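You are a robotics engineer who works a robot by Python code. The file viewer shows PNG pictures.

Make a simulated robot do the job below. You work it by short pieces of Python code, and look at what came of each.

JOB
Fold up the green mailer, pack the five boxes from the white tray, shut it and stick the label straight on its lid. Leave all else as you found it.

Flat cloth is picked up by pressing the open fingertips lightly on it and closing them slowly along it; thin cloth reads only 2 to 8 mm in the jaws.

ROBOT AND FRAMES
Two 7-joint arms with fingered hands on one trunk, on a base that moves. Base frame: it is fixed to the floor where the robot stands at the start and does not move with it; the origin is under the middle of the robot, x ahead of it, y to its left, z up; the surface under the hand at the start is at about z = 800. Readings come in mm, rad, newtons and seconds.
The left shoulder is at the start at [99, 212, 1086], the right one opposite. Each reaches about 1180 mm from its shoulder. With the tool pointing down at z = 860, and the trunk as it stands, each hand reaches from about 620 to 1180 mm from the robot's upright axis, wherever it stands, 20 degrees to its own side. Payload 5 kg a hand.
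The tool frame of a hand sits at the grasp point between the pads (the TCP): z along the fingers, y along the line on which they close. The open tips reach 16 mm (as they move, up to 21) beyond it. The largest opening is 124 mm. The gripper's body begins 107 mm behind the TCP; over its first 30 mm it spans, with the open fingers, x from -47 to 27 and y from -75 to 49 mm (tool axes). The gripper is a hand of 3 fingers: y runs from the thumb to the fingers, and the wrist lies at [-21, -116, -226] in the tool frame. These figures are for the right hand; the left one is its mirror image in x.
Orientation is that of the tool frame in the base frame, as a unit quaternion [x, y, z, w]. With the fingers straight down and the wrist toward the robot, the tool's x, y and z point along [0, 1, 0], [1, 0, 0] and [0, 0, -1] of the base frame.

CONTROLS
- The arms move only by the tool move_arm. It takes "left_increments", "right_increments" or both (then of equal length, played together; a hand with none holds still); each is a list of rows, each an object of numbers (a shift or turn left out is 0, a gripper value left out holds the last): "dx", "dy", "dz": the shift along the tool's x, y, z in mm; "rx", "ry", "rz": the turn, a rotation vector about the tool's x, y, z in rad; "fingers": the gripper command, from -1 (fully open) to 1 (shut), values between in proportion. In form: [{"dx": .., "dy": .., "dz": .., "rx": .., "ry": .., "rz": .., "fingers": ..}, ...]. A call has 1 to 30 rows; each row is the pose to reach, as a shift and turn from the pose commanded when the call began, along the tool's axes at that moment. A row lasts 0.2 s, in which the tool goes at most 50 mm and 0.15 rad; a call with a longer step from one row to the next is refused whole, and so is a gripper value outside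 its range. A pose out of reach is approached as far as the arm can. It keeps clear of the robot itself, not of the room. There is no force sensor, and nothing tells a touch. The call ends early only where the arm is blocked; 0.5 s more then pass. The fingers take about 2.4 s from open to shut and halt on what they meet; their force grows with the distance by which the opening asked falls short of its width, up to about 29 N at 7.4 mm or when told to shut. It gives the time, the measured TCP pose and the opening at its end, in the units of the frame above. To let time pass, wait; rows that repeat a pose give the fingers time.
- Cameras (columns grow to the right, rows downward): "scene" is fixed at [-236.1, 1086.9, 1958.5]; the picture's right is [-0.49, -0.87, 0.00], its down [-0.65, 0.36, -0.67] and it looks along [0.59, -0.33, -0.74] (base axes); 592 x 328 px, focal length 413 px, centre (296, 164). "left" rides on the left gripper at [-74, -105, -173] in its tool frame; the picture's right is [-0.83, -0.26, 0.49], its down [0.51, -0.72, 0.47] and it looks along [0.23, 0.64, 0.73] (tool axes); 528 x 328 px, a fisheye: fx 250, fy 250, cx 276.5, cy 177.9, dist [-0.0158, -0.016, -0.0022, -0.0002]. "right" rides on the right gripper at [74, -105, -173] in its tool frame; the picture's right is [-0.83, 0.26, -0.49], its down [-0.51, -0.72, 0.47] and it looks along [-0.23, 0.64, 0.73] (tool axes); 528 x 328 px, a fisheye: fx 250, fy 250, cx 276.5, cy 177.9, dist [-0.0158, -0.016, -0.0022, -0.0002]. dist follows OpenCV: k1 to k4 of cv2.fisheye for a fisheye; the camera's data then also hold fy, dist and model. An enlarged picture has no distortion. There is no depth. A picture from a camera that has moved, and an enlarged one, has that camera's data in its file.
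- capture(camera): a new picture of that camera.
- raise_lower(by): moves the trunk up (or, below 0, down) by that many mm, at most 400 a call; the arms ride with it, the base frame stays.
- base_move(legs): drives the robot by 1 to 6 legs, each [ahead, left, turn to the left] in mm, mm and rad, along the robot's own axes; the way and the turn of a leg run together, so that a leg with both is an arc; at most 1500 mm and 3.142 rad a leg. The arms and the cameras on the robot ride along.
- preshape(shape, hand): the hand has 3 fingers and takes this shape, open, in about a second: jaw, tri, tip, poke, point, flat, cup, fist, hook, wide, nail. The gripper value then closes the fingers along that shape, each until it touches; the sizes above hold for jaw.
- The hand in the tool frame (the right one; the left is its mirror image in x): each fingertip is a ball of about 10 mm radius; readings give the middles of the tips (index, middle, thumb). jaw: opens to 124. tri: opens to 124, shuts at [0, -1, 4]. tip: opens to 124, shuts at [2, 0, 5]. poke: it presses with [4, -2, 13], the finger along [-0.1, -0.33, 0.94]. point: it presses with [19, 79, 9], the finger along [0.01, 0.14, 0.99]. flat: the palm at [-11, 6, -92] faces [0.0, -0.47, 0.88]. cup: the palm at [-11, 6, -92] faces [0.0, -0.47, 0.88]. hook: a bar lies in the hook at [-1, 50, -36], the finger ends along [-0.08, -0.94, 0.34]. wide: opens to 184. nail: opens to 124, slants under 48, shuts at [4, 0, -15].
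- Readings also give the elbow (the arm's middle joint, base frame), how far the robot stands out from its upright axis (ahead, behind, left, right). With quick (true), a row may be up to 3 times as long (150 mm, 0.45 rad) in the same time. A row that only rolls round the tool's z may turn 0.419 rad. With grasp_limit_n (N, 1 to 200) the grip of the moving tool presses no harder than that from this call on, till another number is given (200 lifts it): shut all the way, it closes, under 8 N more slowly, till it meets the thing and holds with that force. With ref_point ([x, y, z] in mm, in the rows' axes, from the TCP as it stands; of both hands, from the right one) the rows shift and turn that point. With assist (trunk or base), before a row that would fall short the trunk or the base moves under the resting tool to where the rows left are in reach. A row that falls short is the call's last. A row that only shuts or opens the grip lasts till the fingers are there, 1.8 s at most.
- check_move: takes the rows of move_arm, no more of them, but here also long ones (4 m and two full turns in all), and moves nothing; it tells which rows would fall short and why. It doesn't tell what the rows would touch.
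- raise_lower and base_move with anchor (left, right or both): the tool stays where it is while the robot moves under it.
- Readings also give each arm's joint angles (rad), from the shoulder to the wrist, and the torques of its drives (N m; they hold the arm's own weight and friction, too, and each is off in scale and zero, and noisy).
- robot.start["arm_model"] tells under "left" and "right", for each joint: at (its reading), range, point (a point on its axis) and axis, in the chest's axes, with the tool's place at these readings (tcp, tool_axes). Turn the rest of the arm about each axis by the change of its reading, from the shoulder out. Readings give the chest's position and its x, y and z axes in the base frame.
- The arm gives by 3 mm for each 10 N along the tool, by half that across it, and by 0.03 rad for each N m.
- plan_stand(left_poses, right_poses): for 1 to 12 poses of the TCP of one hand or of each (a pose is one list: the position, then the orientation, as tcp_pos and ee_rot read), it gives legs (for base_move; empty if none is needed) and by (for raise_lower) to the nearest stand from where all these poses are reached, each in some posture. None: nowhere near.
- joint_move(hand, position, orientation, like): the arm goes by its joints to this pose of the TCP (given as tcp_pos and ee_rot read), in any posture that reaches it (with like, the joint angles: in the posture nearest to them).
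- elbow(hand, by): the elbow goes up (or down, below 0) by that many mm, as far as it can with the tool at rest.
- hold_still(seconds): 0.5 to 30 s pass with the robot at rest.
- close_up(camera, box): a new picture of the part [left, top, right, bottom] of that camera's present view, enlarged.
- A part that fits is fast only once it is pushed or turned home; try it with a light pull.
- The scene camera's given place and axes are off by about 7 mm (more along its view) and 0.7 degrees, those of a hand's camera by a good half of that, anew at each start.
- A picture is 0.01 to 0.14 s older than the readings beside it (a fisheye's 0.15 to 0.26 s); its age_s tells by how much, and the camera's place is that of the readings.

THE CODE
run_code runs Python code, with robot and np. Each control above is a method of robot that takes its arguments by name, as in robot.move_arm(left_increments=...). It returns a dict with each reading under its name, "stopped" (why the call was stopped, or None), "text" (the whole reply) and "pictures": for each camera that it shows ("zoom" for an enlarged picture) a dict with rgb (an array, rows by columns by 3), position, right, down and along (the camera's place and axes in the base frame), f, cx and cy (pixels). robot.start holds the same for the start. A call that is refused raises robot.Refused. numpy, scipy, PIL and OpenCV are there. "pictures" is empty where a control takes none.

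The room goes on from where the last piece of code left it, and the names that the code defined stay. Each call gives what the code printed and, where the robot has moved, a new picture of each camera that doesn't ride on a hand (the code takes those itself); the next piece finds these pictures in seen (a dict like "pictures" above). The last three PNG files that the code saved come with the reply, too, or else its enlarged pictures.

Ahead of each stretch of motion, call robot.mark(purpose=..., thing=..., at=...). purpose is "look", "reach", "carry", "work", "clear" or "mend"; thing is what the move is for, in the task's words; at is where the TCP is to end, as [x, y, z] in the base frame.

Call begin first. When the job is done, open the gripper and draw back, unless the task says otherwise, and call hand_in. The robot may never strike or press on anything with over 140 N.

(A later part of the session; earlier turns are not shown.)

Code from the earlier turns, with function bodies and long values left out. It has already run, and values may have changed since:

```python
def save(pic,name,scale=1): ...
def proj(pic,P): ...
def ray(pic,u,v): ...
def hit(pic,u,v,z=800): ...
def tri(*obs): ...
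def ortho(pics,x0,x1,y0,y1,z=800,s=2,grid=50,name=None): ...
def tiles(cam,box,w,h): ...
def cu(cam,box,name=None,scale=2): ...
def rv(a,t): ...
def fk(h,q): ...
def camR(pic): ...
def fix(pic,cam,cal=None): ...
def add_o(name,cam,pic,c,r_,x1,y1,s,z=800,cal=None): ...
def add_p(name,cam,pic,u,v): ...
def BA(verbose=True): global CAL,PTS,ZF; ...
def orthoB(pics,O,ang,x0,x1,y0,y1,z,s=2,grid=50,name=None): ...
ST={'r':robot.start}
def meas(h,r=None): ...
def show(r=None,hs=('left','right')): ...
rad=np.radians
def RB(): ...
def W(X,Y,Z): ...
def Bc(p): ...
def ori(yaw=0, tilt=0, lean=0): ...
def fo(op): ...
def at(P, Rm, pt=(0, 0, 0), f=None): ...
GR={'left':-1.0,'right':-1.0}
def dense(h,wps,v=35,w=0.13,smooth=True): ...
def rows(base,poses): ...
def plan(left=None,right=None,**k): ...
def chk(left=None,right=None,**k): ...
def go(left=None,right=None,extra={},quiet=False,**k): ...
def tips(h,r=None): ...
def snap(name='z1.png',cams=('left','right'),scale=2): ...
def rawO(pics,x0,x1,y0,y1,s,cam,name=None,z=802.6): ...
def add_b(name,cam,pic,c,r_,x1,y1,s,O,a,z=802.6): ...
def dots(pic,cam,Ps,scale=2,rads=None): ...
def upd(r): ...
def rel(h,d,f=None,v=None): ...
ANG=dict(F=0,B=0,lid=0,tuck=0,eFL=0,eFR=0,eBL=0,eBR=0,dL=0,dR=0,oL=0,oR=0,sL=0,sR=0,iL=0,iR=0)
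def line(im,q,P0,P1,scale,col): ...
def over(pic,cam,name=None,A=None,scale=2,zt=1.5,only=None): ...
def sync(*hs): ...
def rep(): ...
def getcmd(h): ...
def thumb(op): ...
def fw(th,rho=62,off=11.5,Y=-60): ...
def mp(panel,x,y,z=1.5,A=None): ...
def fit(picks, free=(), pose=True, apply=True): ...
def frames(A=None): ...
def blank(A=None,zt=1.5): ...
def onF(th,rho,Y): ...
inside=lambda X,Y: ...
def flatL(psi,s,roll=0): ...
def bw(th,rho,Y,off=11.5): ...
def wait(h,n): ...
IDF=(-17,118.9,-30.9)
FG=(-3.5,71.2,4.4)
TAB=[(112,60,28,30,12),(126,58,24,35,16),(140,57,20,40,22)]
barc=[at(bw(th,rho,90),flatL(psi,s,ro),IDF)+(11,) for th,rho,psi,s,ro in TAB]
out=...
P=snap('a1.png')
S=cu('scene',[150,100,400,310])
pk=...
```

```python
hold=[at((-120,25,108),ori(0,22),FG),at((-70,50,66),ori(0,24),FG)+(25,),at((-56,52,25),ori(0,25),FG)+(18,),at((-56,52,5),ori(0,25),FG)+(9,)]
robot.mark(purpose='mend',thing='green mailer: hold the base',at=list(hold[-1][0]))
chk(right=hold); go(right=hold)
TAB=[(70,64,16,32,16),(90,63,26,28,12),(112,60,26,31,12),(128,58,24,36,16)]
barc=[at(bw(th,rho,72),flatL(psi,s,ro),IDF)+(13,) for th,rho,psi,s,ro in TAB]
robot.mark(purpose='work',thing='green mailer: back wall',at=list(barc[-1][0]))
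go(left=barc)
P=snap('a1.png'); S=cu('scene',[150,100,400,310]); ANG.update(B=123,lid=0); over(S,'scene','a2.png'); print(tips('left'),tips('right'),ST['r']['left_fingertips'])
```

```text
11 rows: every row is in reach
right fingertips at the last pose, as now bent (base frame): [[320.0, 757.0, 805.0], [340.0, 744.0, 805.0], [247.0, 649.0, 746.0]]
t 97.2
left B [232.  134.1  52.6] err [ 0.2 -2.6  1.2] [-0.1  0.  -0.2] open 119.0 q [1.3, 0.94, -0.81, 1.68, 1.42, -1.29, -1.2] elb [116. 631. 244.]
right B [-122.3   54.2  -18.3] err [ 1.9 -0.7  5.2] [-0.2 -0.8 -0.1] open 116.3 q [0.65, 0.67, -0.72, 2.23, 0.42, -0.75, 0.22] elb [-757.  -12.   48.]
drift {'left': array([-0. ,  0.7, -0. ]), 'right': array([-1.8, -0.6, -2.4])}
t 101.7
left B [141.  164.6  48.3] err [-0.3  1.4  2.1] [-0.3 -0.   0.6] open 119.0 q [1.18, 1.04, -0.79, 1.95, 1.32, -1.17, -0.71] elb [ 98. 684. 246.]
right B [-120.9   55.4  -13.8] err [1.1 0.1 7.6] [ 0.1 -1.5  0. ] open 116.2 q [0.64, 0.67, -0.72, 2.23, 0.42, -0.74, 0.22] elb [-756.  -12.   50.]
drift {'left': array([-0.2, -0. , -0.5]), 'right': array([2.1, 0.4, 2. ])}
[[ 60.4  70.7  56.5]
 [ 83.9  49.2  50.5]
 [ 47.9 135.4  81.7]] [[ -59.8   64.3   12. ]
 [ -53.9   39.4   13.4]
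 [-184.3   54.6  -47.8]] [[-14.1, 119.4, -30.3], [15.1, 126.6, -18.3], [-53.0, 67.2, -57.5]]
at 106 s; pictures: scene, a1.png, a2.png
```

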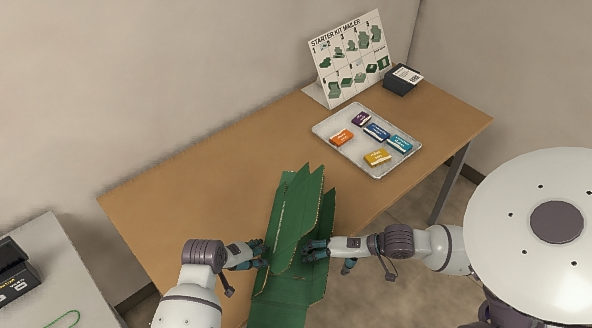

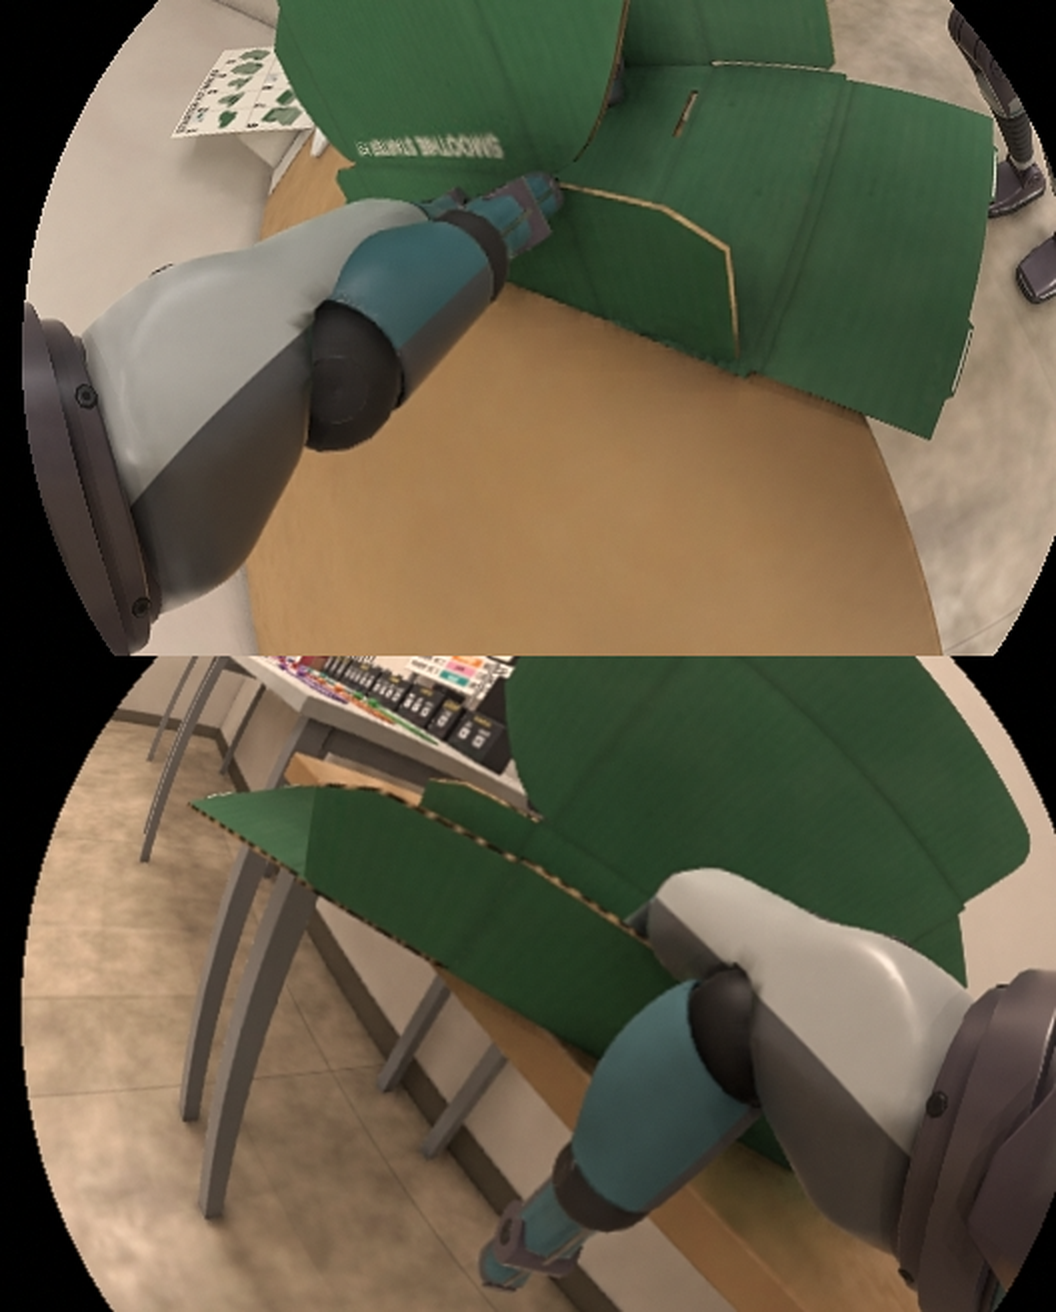

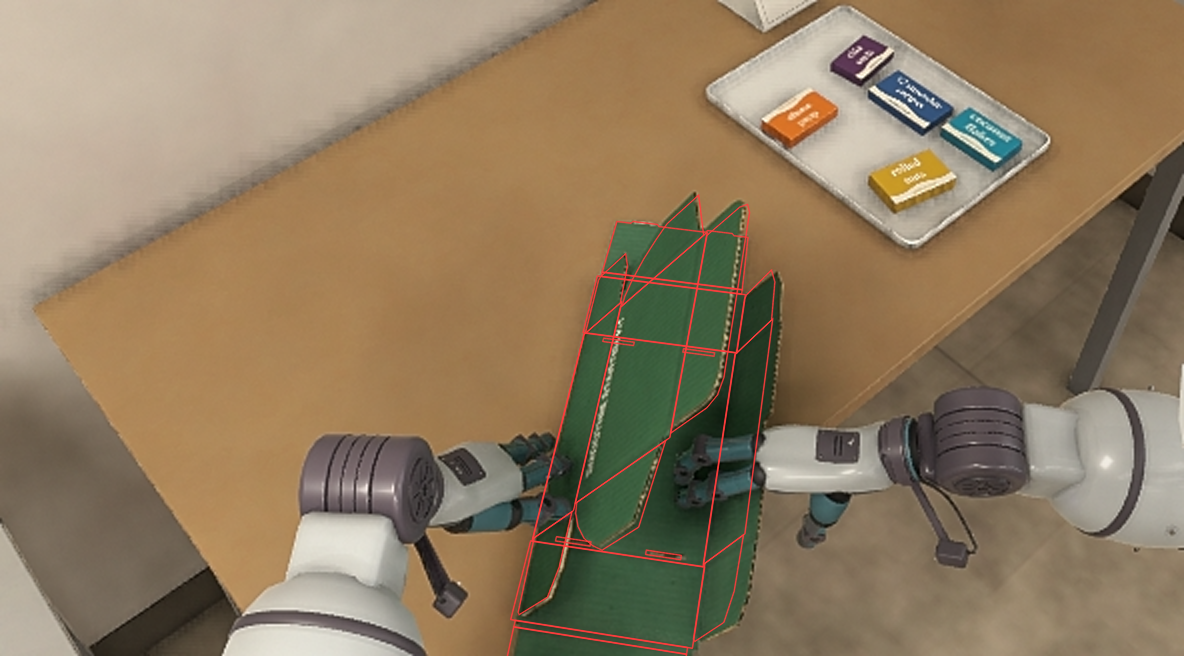

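```python
TAB=[(142,57,24,40,22),(156,56,22,44,28),(168,56,20,47,33),(177,56,20,49,36)]
barc=[at(bw(th,rho,72),flatL(psi,s,ro),IDF)+(9,) for th,rho,psi,s,ro in TAB]
for w in barc: print([Bc(w[0]+w[1]@np.array(t)).round() for t in ST['r']['left_fingertips']])
rr=[at((-57,52,6),ori(0,35),FG)]
chk(left=barc,right=rr); go(left=barc,right=rr)
P=snap('a1.png'); S=cu('scene',[220,160,400,328]); ANG.update(B=170,lid=-20,F=45); over(S,'scene','a2.png'); print(tips('left'),tips('right'),ST['r']['left_fingertips'])
```

```text
[array([49., 70., 46.]), array([71., 47., 41.]), array([ 38., 134.,  72.])]
[array([40., 70., 35.]), array([62., 46., 32.]), array([ 29., 134.,  63.])]
[array([34., 70., 25.]), array([55., 46., 23.]), array([ 23., 133.,  53.])]
[array([31., 70., 16.]), array([52., 45., 15.]), array([ 21., 133.,  46.])]
4 rows: every row is in reach
left fingertips at the last pose, as now bent (base frame): [[368.0, 830.0, 816.0], [402.0, 830.0, 815.0], [315.0, 859.0, 846.0]]
right fingertips at the last pose, as now bent (base frame): [[317.0, 754.0, 803.0], [340.0, 742.0, 806.0], [254.0, 657.0, 726.0]]
t 109.6
left B [124.5 146.   57.4] err [ 1.3 -0.7 10.7] [-3.8  2.8  0.8] open 119.0 q [1.24, 0.99, -0.88, 2.06, 1.05, -1.27, -0.74] elb [107. 657. 239.]
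right B [-119.8   56.8  -22.6] err [-1.5  1.   8.6] [ 0.2 -1.5 -0.1] open 116.3 q [0.54, 0.67, -0.68, 2.18, 0.36, -0.46, 0.2] elb [-785.   15.   44.]
drift {'left': array([ 0. , -0.1,  0.1]), 'right': array([-0.4,  0.3, -0. ])}
[[ 41.7  63.   39.8]
 [ 52.9  41.2  35.8]
 [ 21.8 129.4  62.4]] [[ -66.2   63.9    9.8]
 [ -58.6   40.5   15.8]
 [-176.2   56.3  -67.2]] [[-4.8, 115.2, -27.8], [15.1, 126.6, -18.3], [-52.4, 68.9, -57.9]]
at 114 s; pictures: scene, a1.png, a2.png
```

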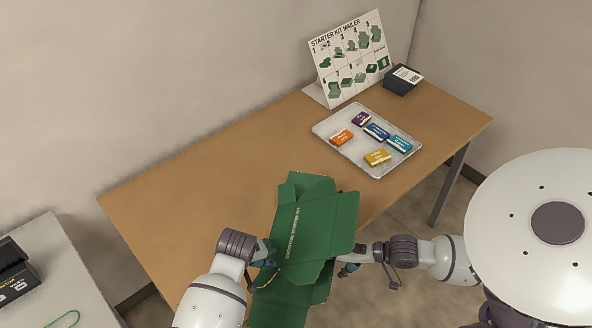

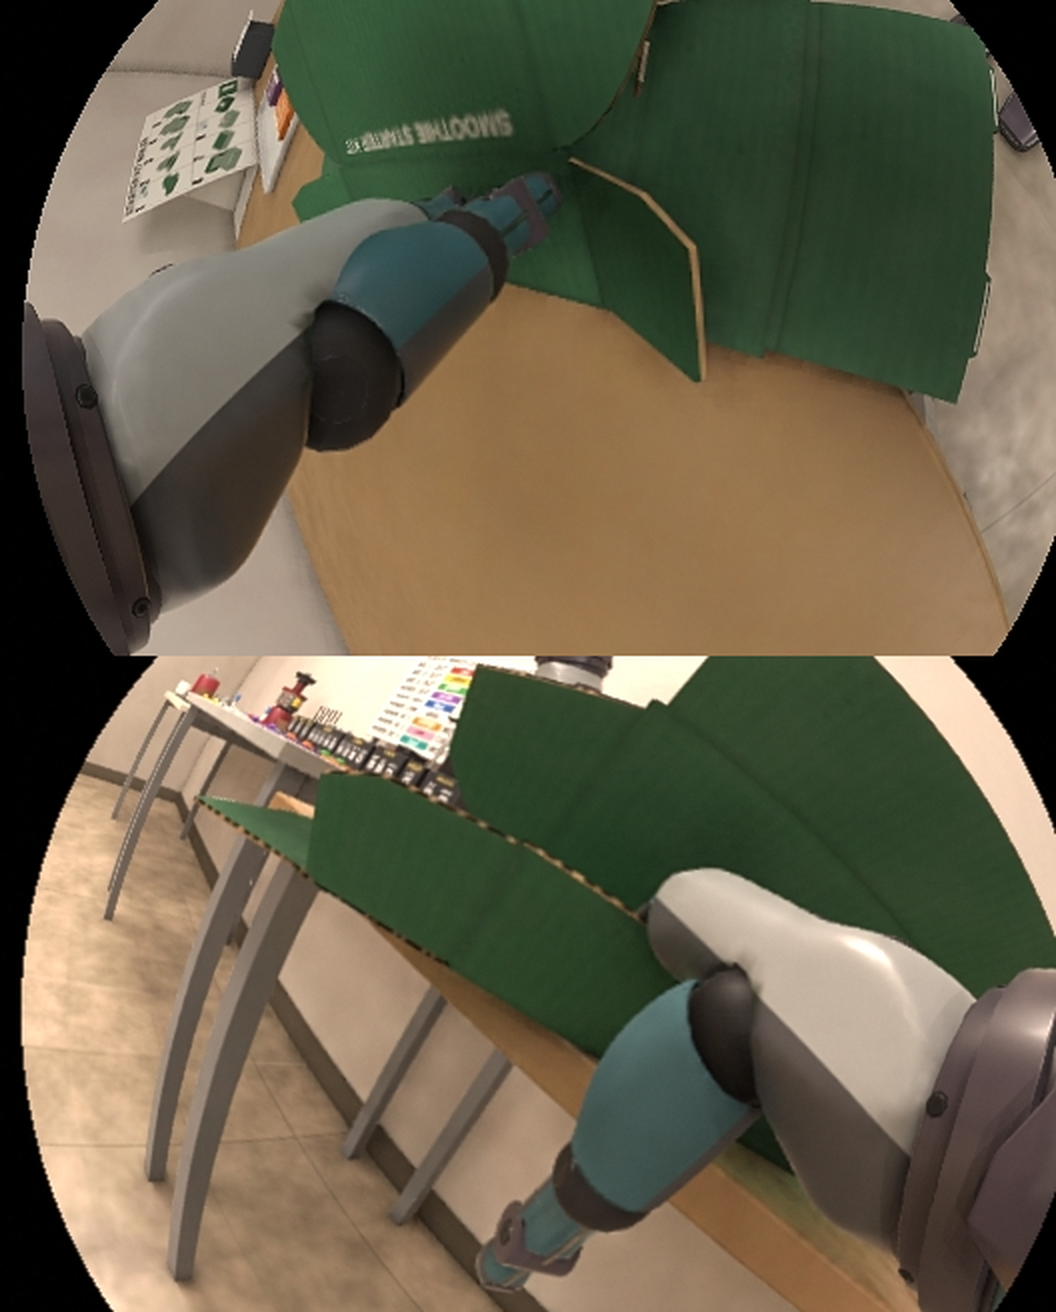

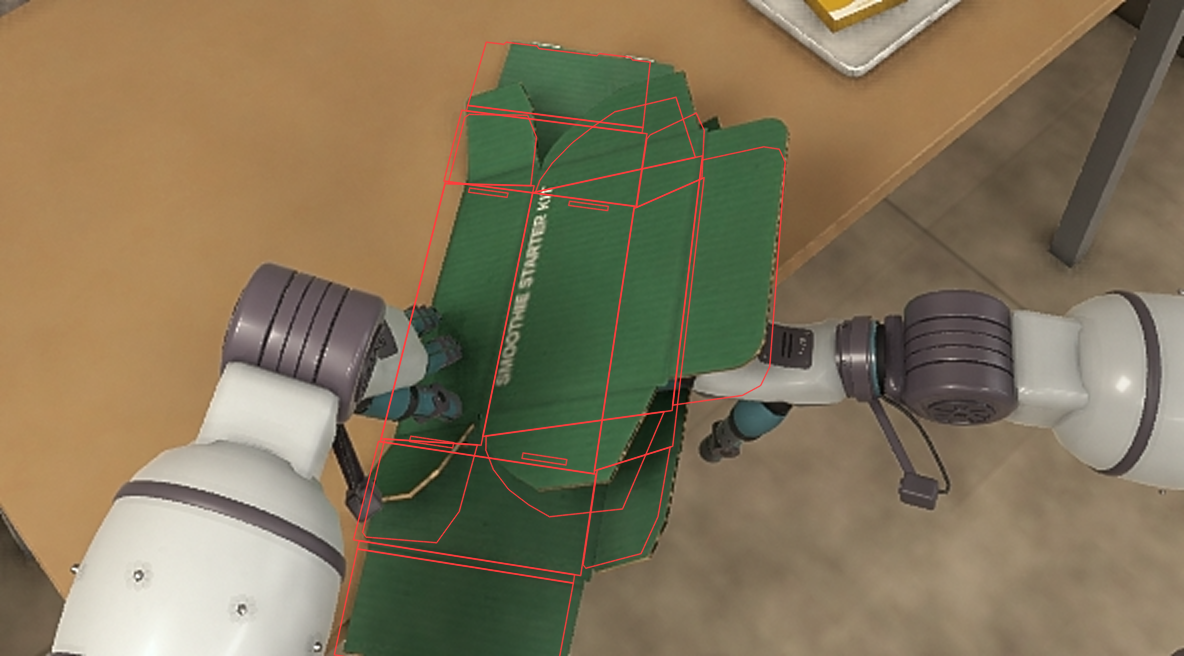

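```python
ANG.update(B=150,lid=-10,F=55,eBL=-30,eBR=0,dL=0,dR=0,tuck=0)
pk=[(S,'scene',2,511,44,'iR',79,-296,3),(S,'scene',2,672,65,'iR',-79,-296,3),(S,'scene',2,685,72,'dR',298,-190,0),(S,'scene',2,608,483,'dL',298,190,0),(S,'scene',2,540,490,'dL',237.5,190,0),(S,'scene',2,520,85,'eBR',146.5,-205.5,0),(S,'scene',2,590,573,'oL',-86,210,3),(S,'scene',2,650,558,'eFL',-146.5,205.5,1.5),(S,'scene',2,413,498,'eBL',146.5,205.5,1.5),
(P['left'],'left',2,958,402,'iL',79,296,3),(P['left'],'left',2,765,356,'oL',86,210,3),(P['left'],'left',2,694,247,'eBL',146.5,205.5,1.5),(P['left'],'left',2,701,379,'eBL',91,205.5,1.5),(P['left'],'left',2,571,158,'B',164,125.5,1.5),(P['left'],'left',2,607,309,'B',86,125.5,0),(P['right'],'right',2,198,798-656,'iL',-79,296,3),(P['right'],'right',2,476,666-656,'dL',298,190,3),(P['right'],'right',2,654,702-656,'lid',330.5,118,3)]
fit(pk,['B','F','lid','eBL','eBR','dL','dR','pz','pitch','roll'])
over(S,'scene','a2.png'); over(P['left'],'left','a1.png'); print(tips('left'),tips('right'),ST['r']['left_joint torques'],ST['r']['right_joint torques'])
```

```text
shift [-15.9   0.3  -1.5] {'B': 147.7, 'F': 48.1, 'lid': -2.7, 'eBL': -24.1, 'eBR': -22.1, 'dL': 0.3, 'dR': 4.6, 'pz': 1.9, 'pitch': 0.3, 'roll': 0.3} res [1.9 2.4 0.5 3.  0.2 1.6 4.3 1.7 2.2 2.5 2.1 1.7 3.  2.9 0.7 1.3 2.5 2.2]
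pose [395.4 749.9 800. ] 50.70615027114515
[[ 55.9  64.2  39.8]
 [ 67.7  42.7  35.8]
 [ 34.3 130.1  62.4]] [[ -51.9   62.3    9.8]
 [ -43.7   39.1   15.8]
 [-161.8   51.8  -67.2]] [14.37, 4.35, 1.31, 7.28, 2.29, -0.64, -0.87] [9.72, 6.62, 4.84, 6.17, 0.13, -0.89, 0.75]
at 114 s; pictures: a2.png, a1.png
```

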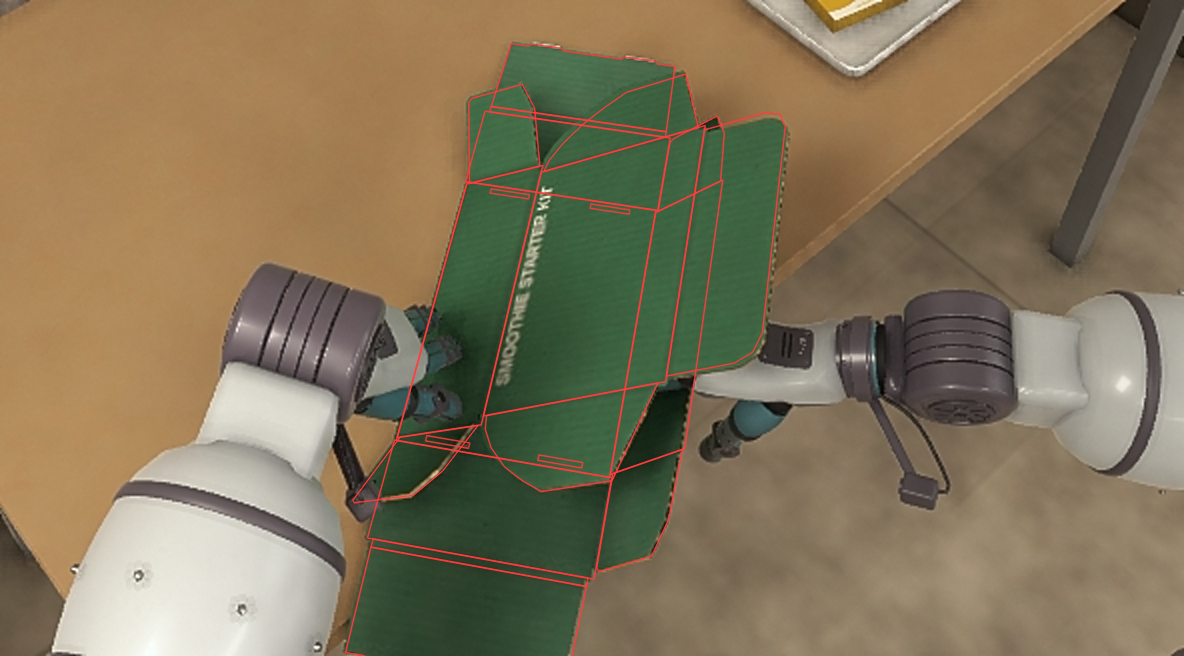

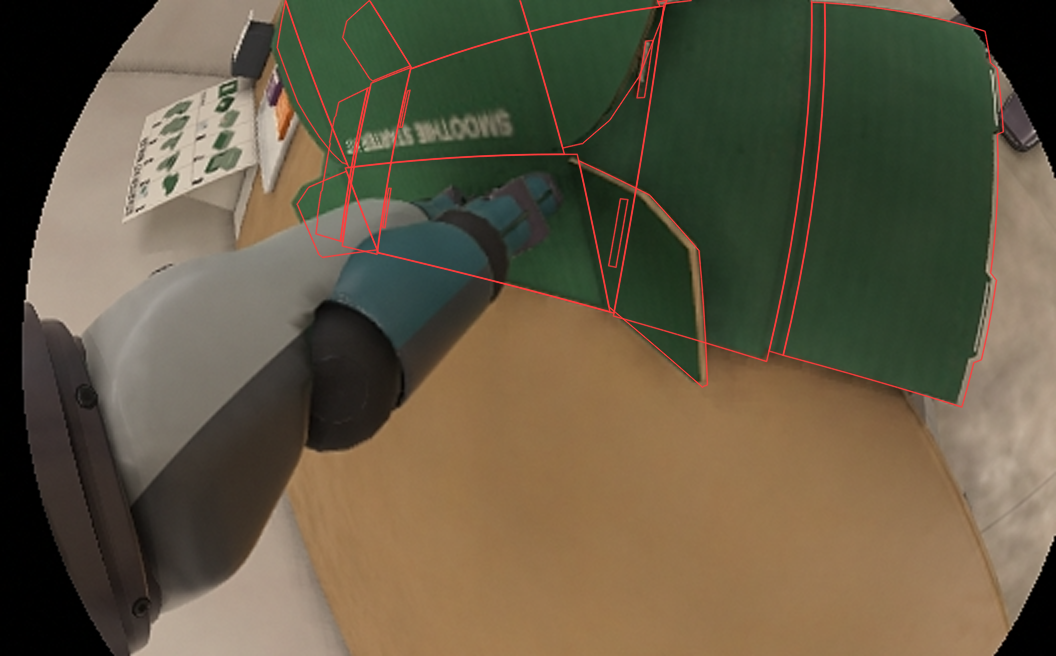

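```python
TAB=[(150,50,22,44,28),(128,56,24,38,18),(100,62,26,32,12),(75,64,28,26,10),(58,66,30,22,10)]
barc=[at(bw(th,rho,yy),flatL(psi,s,ro),IDF)+(20,) for (th,rho,psi,s,ro),yy in zip(TAB,(68,72,80,95,115))]
robot.mark(purpose='clear',thing='green mailer: back wall',at=list(barc[-1][0]))
go(left=barc)
P=snap('a1.png'); S=cu('scene',[170,110,400,328]); ANG.update(B=74,lid=0,eBL=0,eBR=0,dR=0,dL=0,pz=0,pitch=0,roll=0); over(S,'scene','a2.png'); print(tips('left'),tips('right'))
```

```text
t 117.5
left B [212.8 200.2  10.5] err [-0.6  2.1 -2.1] [ 0.  -0.1  0. ] open 119.0 q [1.05, 1.07, -0.67, 1.69, 1.75, -1.08, -1.19] elb [ 78. 716. 237.]
right B [-105.    53.4  -22.8] err [-1.1  0.7  7.9] [ 0.1 -1.6  0.2] open 116.4 q [0.54, 0.67, -0.69, 2.18, 0.37, -0.46, 0.19] elb [-770.   -6.   48.]
drift {'left': array([0.5, 0.4, 0.5]), 'right': array([-0.1, -0.2,  0.6])}
[[129.2 118.2  49.8]
 [152.1  91.3  43.1]
 [127.2 181.1  65.1]] [[ -49.9   62.6    9.9]
 [ -43.4   39.2   15.7]
 [-161.4   50.9  -67.4]]
at 122 s; pictures: scene, a1.png, a2.png
```

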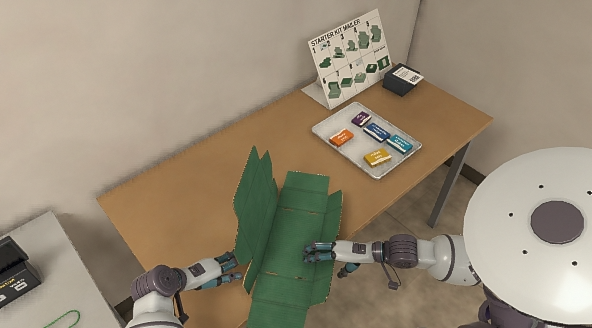

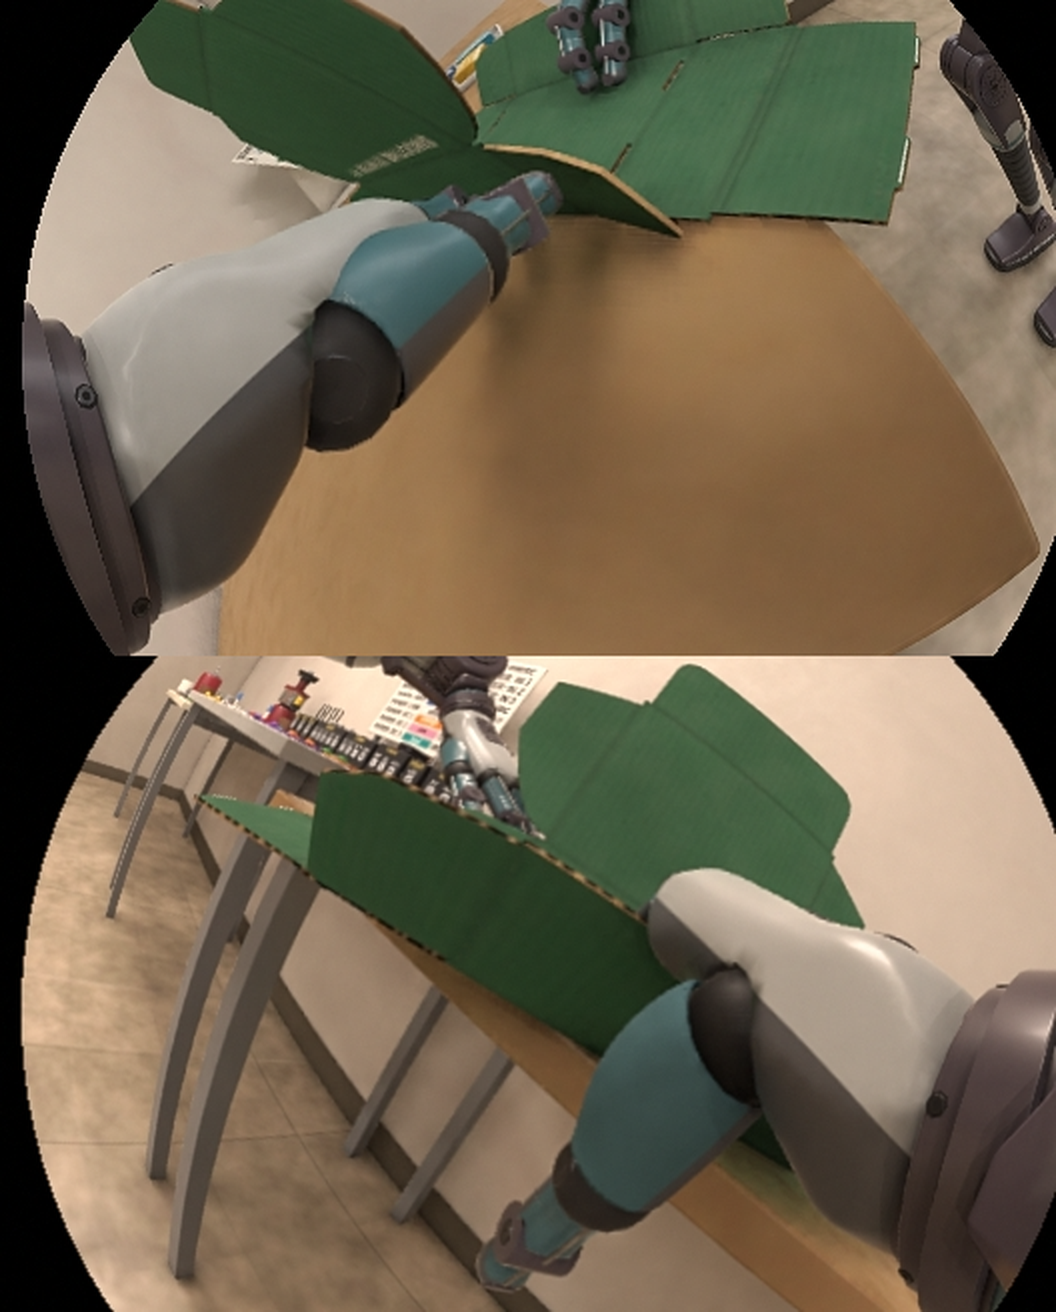

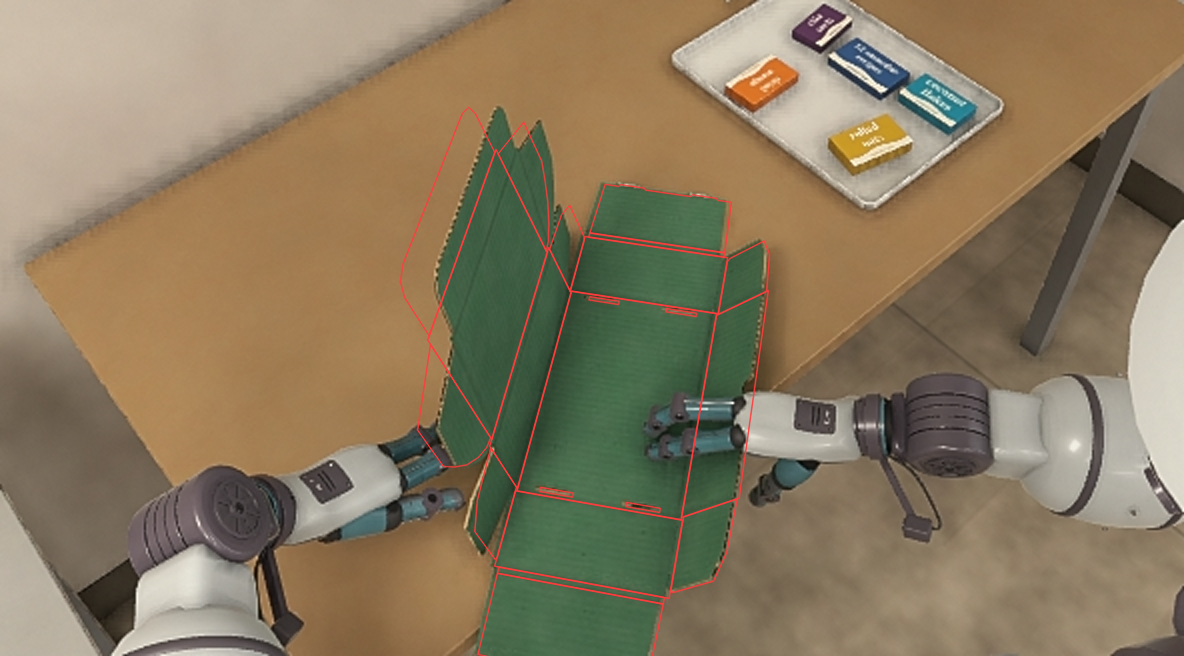

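```python
ANG.update(B=78,lid=3,eBL=-10,eBR=-10)
pk=[(S,'scene',2,604,183,'iR',79,-296,3),(S,'scene',2,728,202,'iR',-79,-296,3),(S,'scene',2,554,490,'base',44.7,122,3),(S,'scene',2,641,506,'base',-44.7,122,3),(S,'scene',2,539,121,'dR',298,-190,1.5),(S,'scene',2,520,146,'lid',330.5,-118,1.5),(S,'scene',2,451,331,'lid',330.5,118,1.5),(S,'scene',2,466,530,'eBL',146.5,205.5,1.5),(S,'scene',2,558,206,'eBR',146.5,-205.5,1.5),
(P['left'],'left',2,888,222,'iL',79,296,3),(P['left'],'left',2,681,236,'eBL',91,205.5,1.5),(P['left'],'left',2,610,172,'eBL',146.5,205.5,1.5),(P['left'],'left',2,484,147,'B',164,125.5,1.5),(P['left'],'left',2,404,29,'dL',237.5,190,1.5),(P['right'],'right',2,198,798-656,'iL',-79,296,3),(P['right'],'right',2,559,683-656,'dL',298,190,3),(P['right'],'right',2,645,704-656,'lid',330.5,118,3),(P['right'],'right',2,834,856-656,'lid',330.5,-118,3)]
fit(pk,['B','lid','eBL','eBR','dL','dR'])
over(S,'scene','a2.png'); over(P['left'],'left','a1.png');
```

```text
shift [ 2.4  0.1 -0.1] {'B': 79.9, 'lid': 0.5, 'eBL': -8.3, 'eBR': -12.7, 'dL': -0.2, 'dR': -2.3} res [1.2 2.1 1.  1.1 0.2 2.9 7.7 1.  0.8 1.9 2.6 1.5 0.6 1.  1.1 1.9 2.3 6.3]
pose [396.8 751.9 800. ] 50.61551524433389
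at 122 s; pictures: a2.png, a1.png
```

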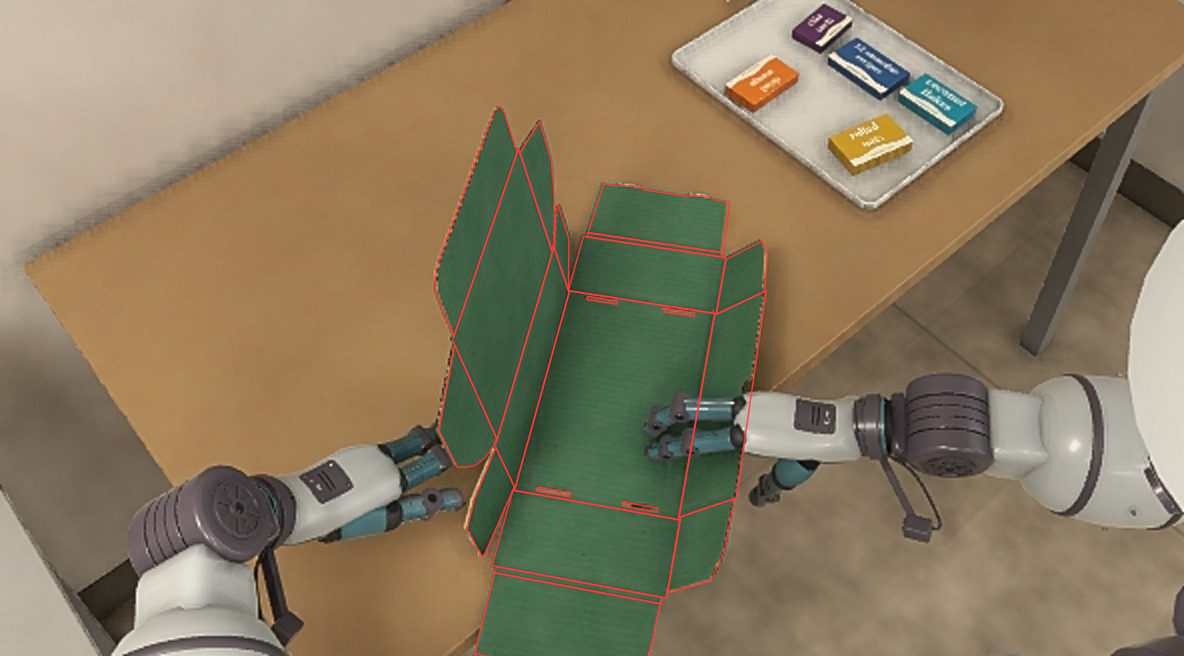

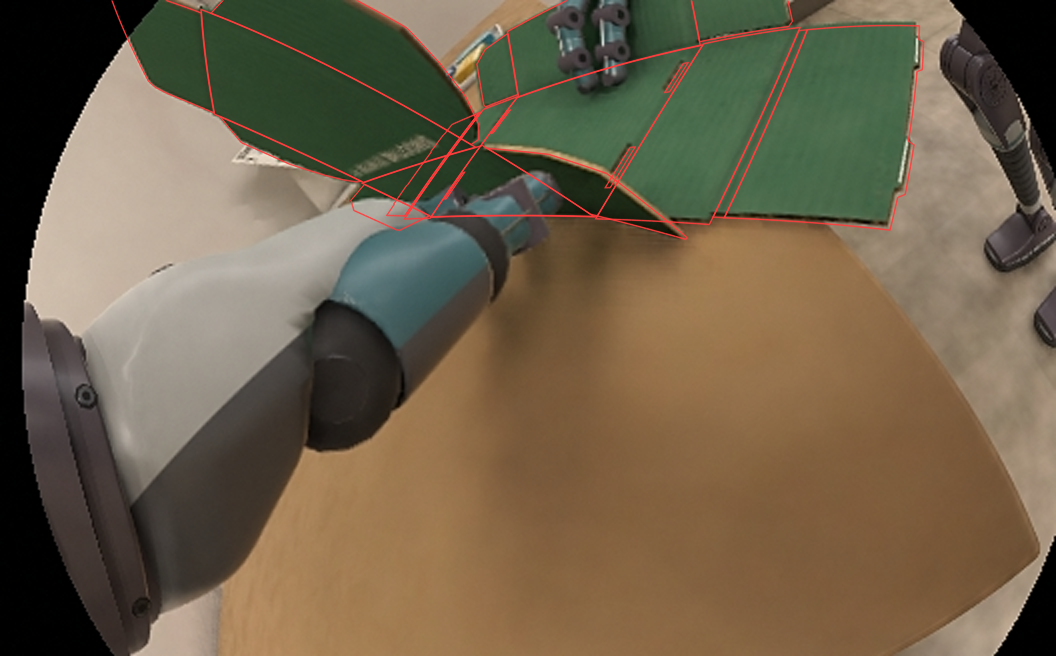

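```python
PTL=(-19,79,9)
w=at((140,200,40),ori(-105,25),PTL)
robot.mark(purpose='reach',thing='green mailer: left back ear',at=list(w[0]))
go(left=[w],quiet=True)
r=upd(robot.preshape(shape='point',hand='left')); GR['left']=-1; rep(); print(r['left_fingertips'],tips('left'))
P=snap('a1.png'); S=cu('scene',[170,210,300,310]); over(S,'scene','a2.png');
```

```text
t 125.1
left B [176.7 269.6  13.1] err [-0.9  0.4 -1.2] [-0.1 -0.   0.1] open 0.0 q [0.56, 1.26, -0.4, 1.79, 2.28, -0.73, -1.35] elb [ 25. 824. 278.]
right B [-105.7   52.8  -25.1] err [0.3 0.4 5.8] [ 0.2 -1.6  0.1] open 116.0 q [0.54, 0.67, -0.69, 2.18, 0.36, -0.46, 0.19] elb [-772.  -10.   46.]
drift {'left': array([-0.2,  1.3, -0.5]), 'right': array([ 0.4, -0. , -0.3])}
[[-18.6, 80.1, -0.1], [14.2, -9.5, -67.2], [-22.3, 39.6, -33.8]] [[140.  204.3  47.2]
 [199.9 301.8  69.9]
 [149.6 254.6  60.5]]
at 130 s; pictures: scene, a1.png, a2.png
```

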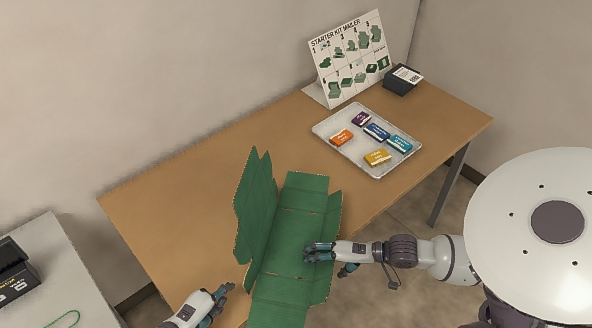

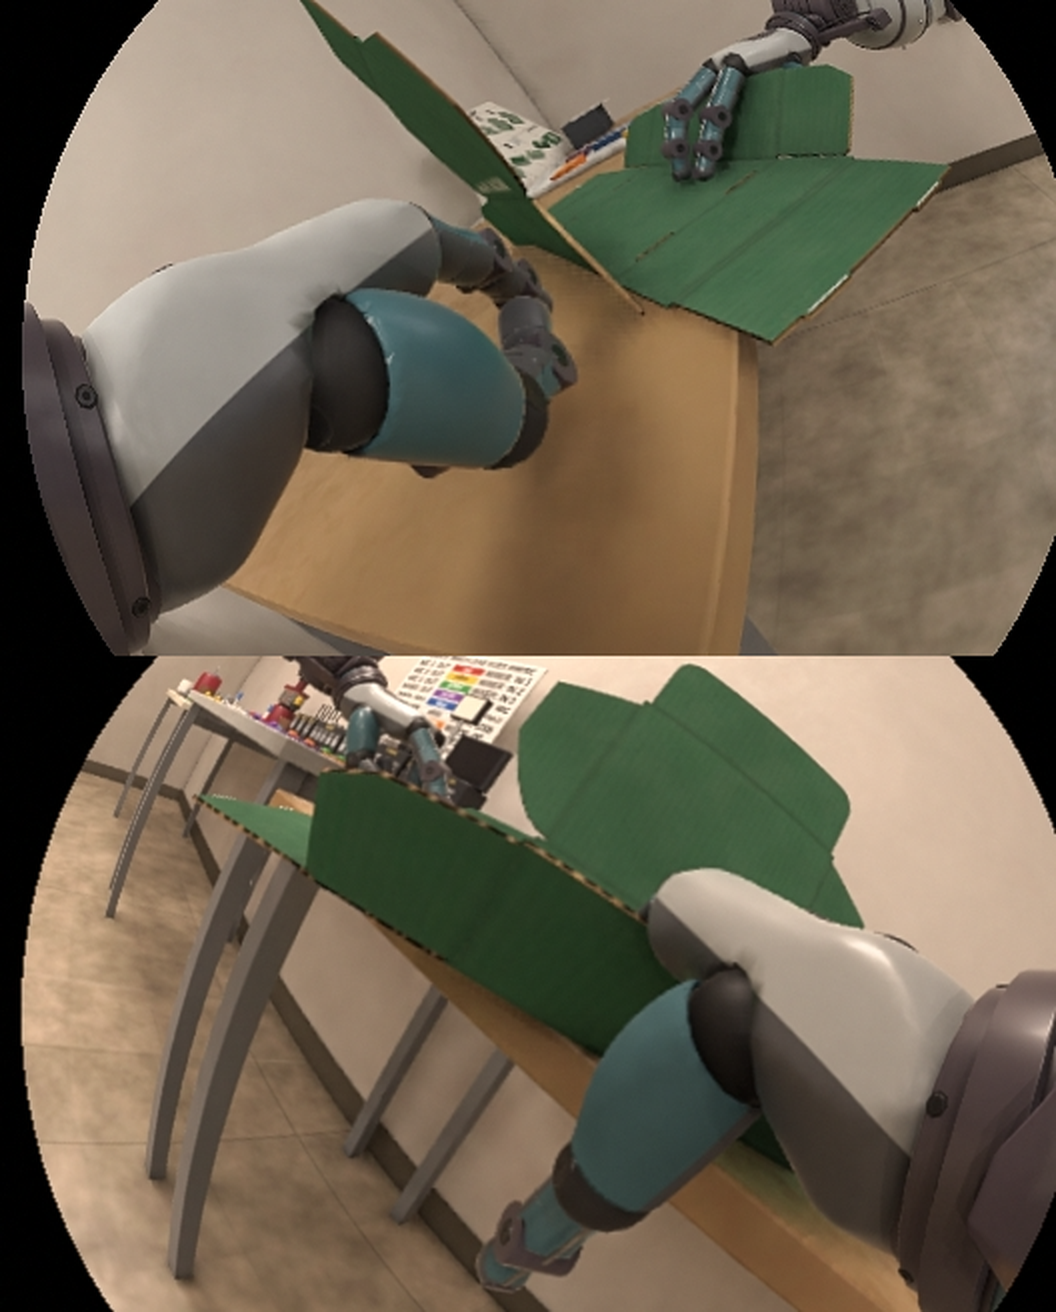

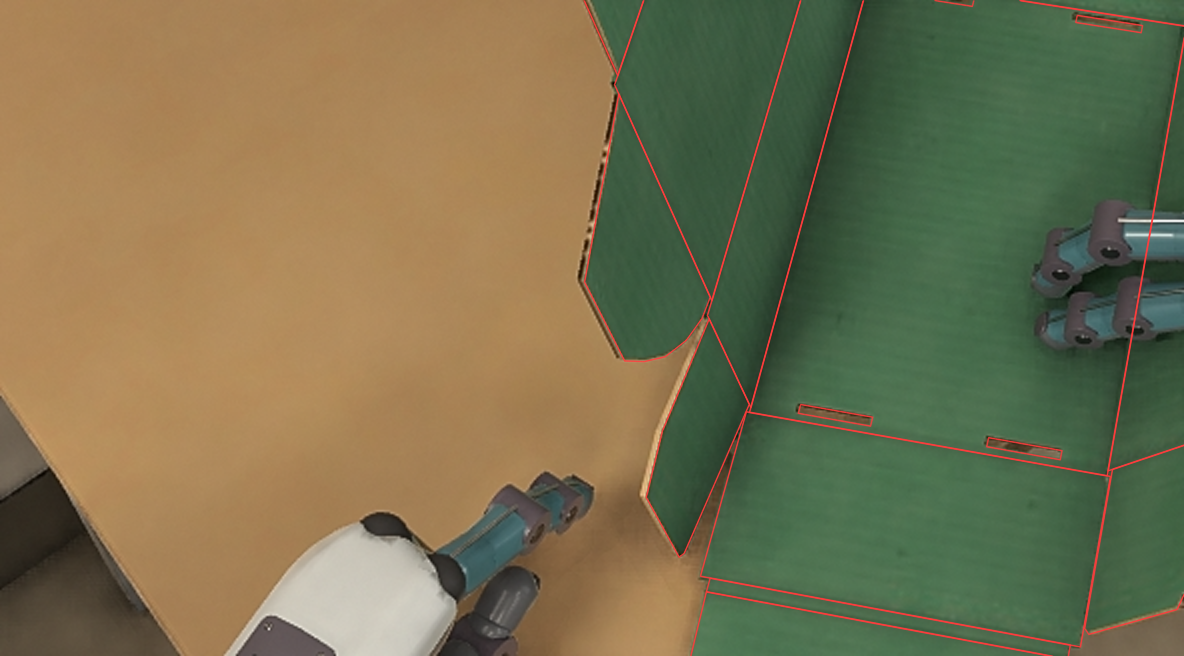

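```python
PTL=(-18.6,80.1,0)
def earp(e,sx,sy,hx,r=60,z=36,off=11.5):
    t=rad(e); return (sx*(hx-r*np.sin(t)+off*np.cos(t)),sy*(125.5+r*np.cos(t)+off*np.sin(t)),z)
TAB=[(-12,89,-105,24),(15,87,-102,23),(45,88,-95,22),(70,89,-88,20),(95,90,-80,19),(120,93,-70,18),(140,95,-62,18),(158,96,-55,18)]
path=[at(earp(e,1,1,hx),ori(yw,tl),PTL)+(18,) for e,hx,yw,tl in TAB]
robot.mark(purpose='work',thing='green mailer: left back ear',at=list(path[-1][0]))
chk(left=path); go(left=path)
P=snap('a1.png'); S=cu('scene',[200,160,360,320]); ANG.update(eBL=155,B=72); over(S,'scene','a2.png'); print(tips('left'),ST['r']['left_fingertips'])
```

```text
14 rows: every row is in reach
left fingertips at the last pose, as now bent (base frame): [[378.0, 847.0, 836.0], [277.0, 888.0, 875.0], [329.0, 846.0, 853.0]]
t 133.7
left B [ 37.3 147.7  12.8] err [2.4 1.5 1.5] [-0.3  0.1 -0.1] open 0.0 q [0.5, 0.78, -0.42, 2.34, 0.18, -1.09, 0.68] elb [-65. 737.  82.]
right B [-105.6   52.3  -25.1] err [0.3 0.5 5.5] [ 0.3 -1.5  0.2] open 115.8 q [0.54, 0.67, -0.69, 2.18, 0.36, -0.46, 0.19] elb [-772.  -10.   46.]
drift {'left': array([ 0.5, -1. ,  0.1]), 'right': array([ 0.1, -0.5,  0.4])}
[[ 64.4  75.3  37.4]
 [ 31.1 181.4  76.6]
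 [ 32.8 113.8  54.8]] [[-19.2, 78.8, 0.1], [13.8, -9.7, -70.4], [-23.2, 37.1, -31.9]]
at 138 s; pictures: scene, a1.png, a2.png
```

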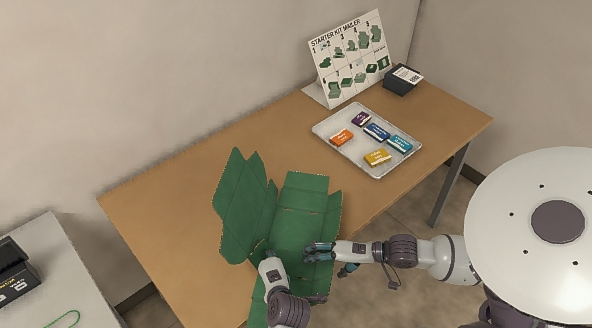

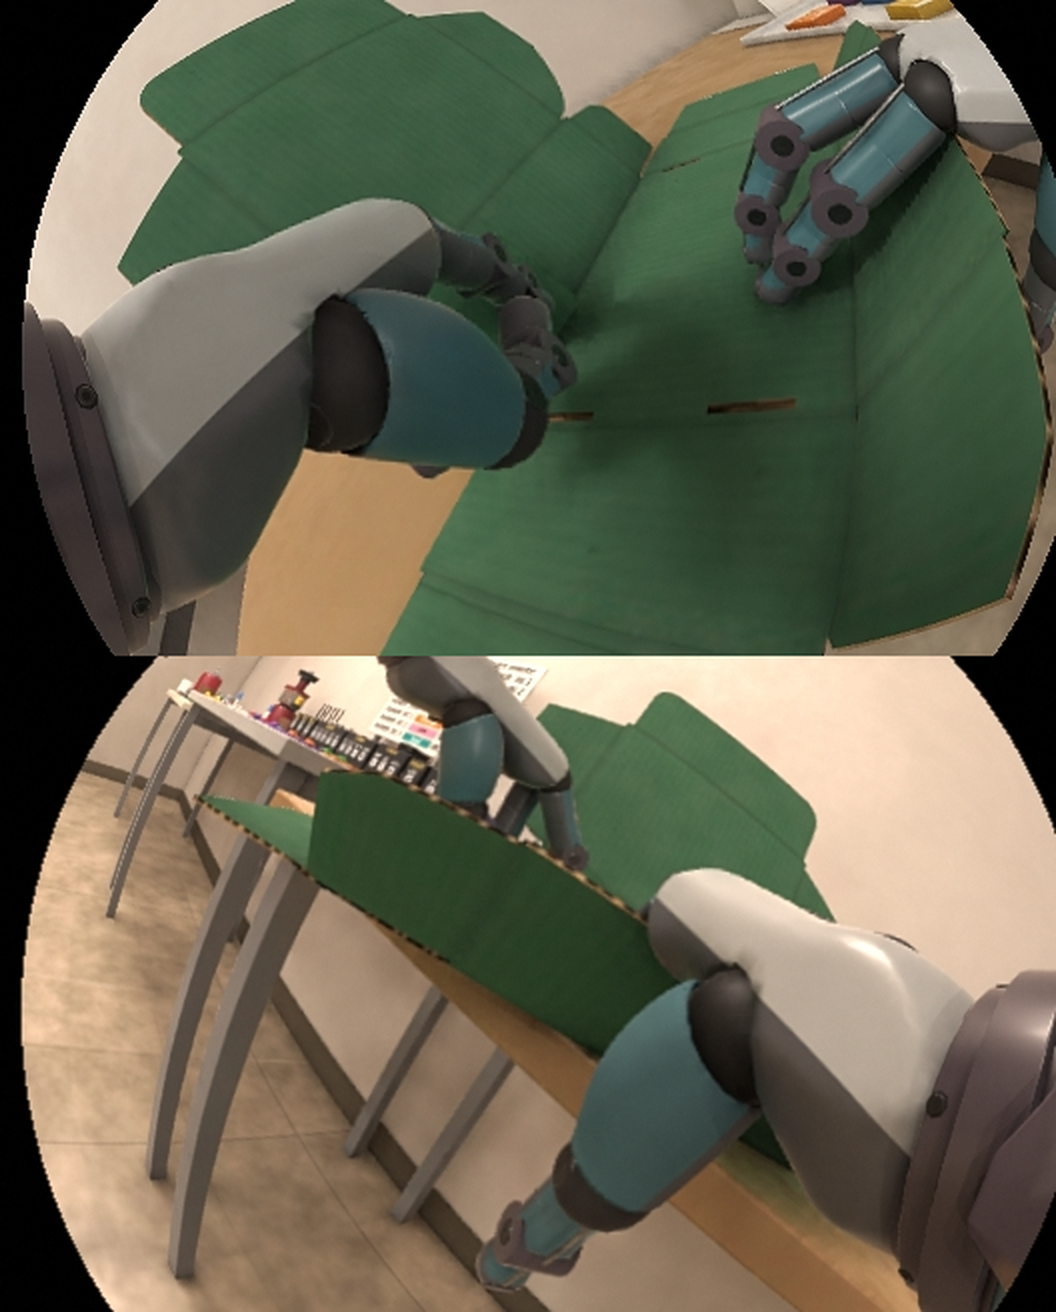

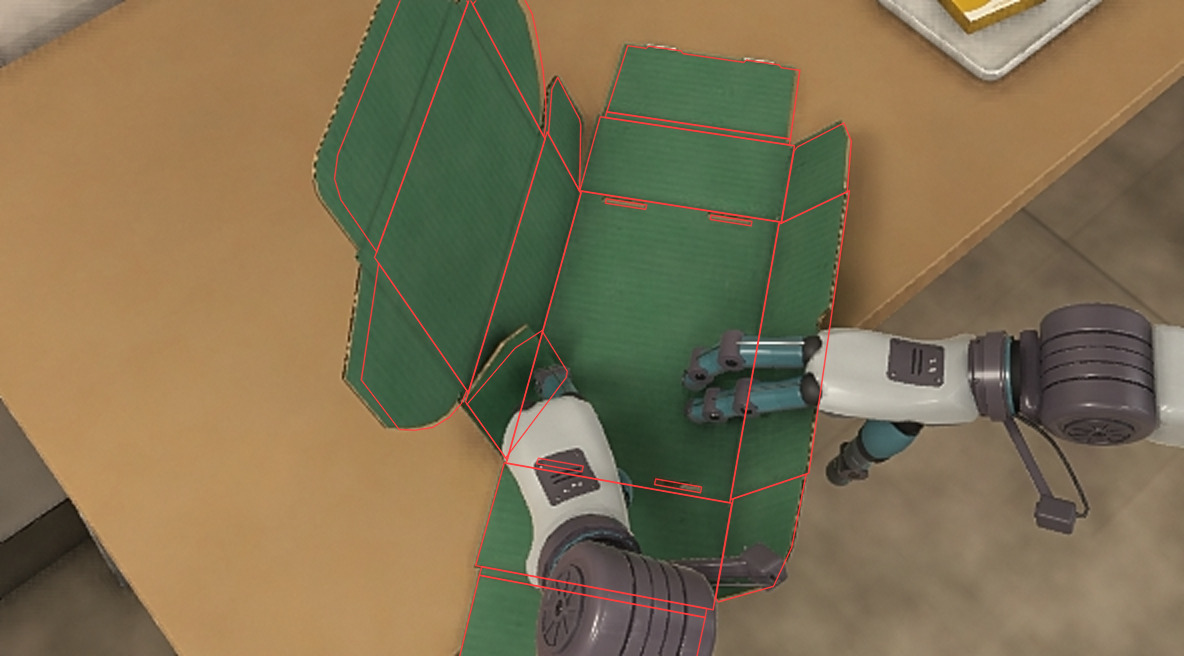

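```python
Lh=ori(-70,8)
hold=[at((56,68,70),ori(-58,12),PTL)+(18,),at((45,45,108),ori(-62,8),PTL)+(22,),at((36,-2,75),Lh,PTL),at((35,-10,25),Lh,PTL)+(20,),at((35,-10,5),Lh,PTL)+(9,)]
robot.mark(purpose='work',thing='green mailer: hold the base',at=list(hold[-1][0]))
chk(left=hold); go(left=hold)
P=snap('a1.png'); S=cu('scene',[200,160,360,320]); ANG.update(eBL=90,B=80); over(S,'scene','a2.png'); print(tips('left'),ST['r']['left_fingertips'],ST['r']['left_joint torques'])
```

```text
11 rows: every row is in reach
left fingertips at the last pose, as now bent (base frame): [[424.0, 774.0, 804.0], [345.0, 835.0, 862.0], [381.0, 784.0, 831.0]]
t 141.6
left B [25.6 71.6 -2.1] err [0.3 1.3 3.8] [-0.5 -0.2  0.1] open 0.0 q [0.78, 0.7, -0.57, 2.15, 0.5, -1.17, 0.39] elb [-16. 643.  79.]
right B [-106.    52.9  -25.4] err [0.5 0.5 5.4] [ 0.2 -1.5  0.1] open 116.3 q [0.54, 0.67, -0.69, 2.18, 0.36, -0.46, 0.19] elb [-772.  -10.   46.]
drift {'left': array([-0.1, -0.6,  0.3]), 'right': array([-0.6,  0.6, -0.3])}
[[34.7 -6.7  9.2]
 [31.7 95.2 66.1]
 [14.8 33.7 35. ]] [[-18.4, 77.5, 0.3], [13.8, -9.7, -70.4], [-23.2, 37.1, -31.9]] [21.78, 11.27, 9.38, 9.37, -0.32, 0.35, -0.27]
at 146 s; pictures: scene, a1.png, a2.png
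```

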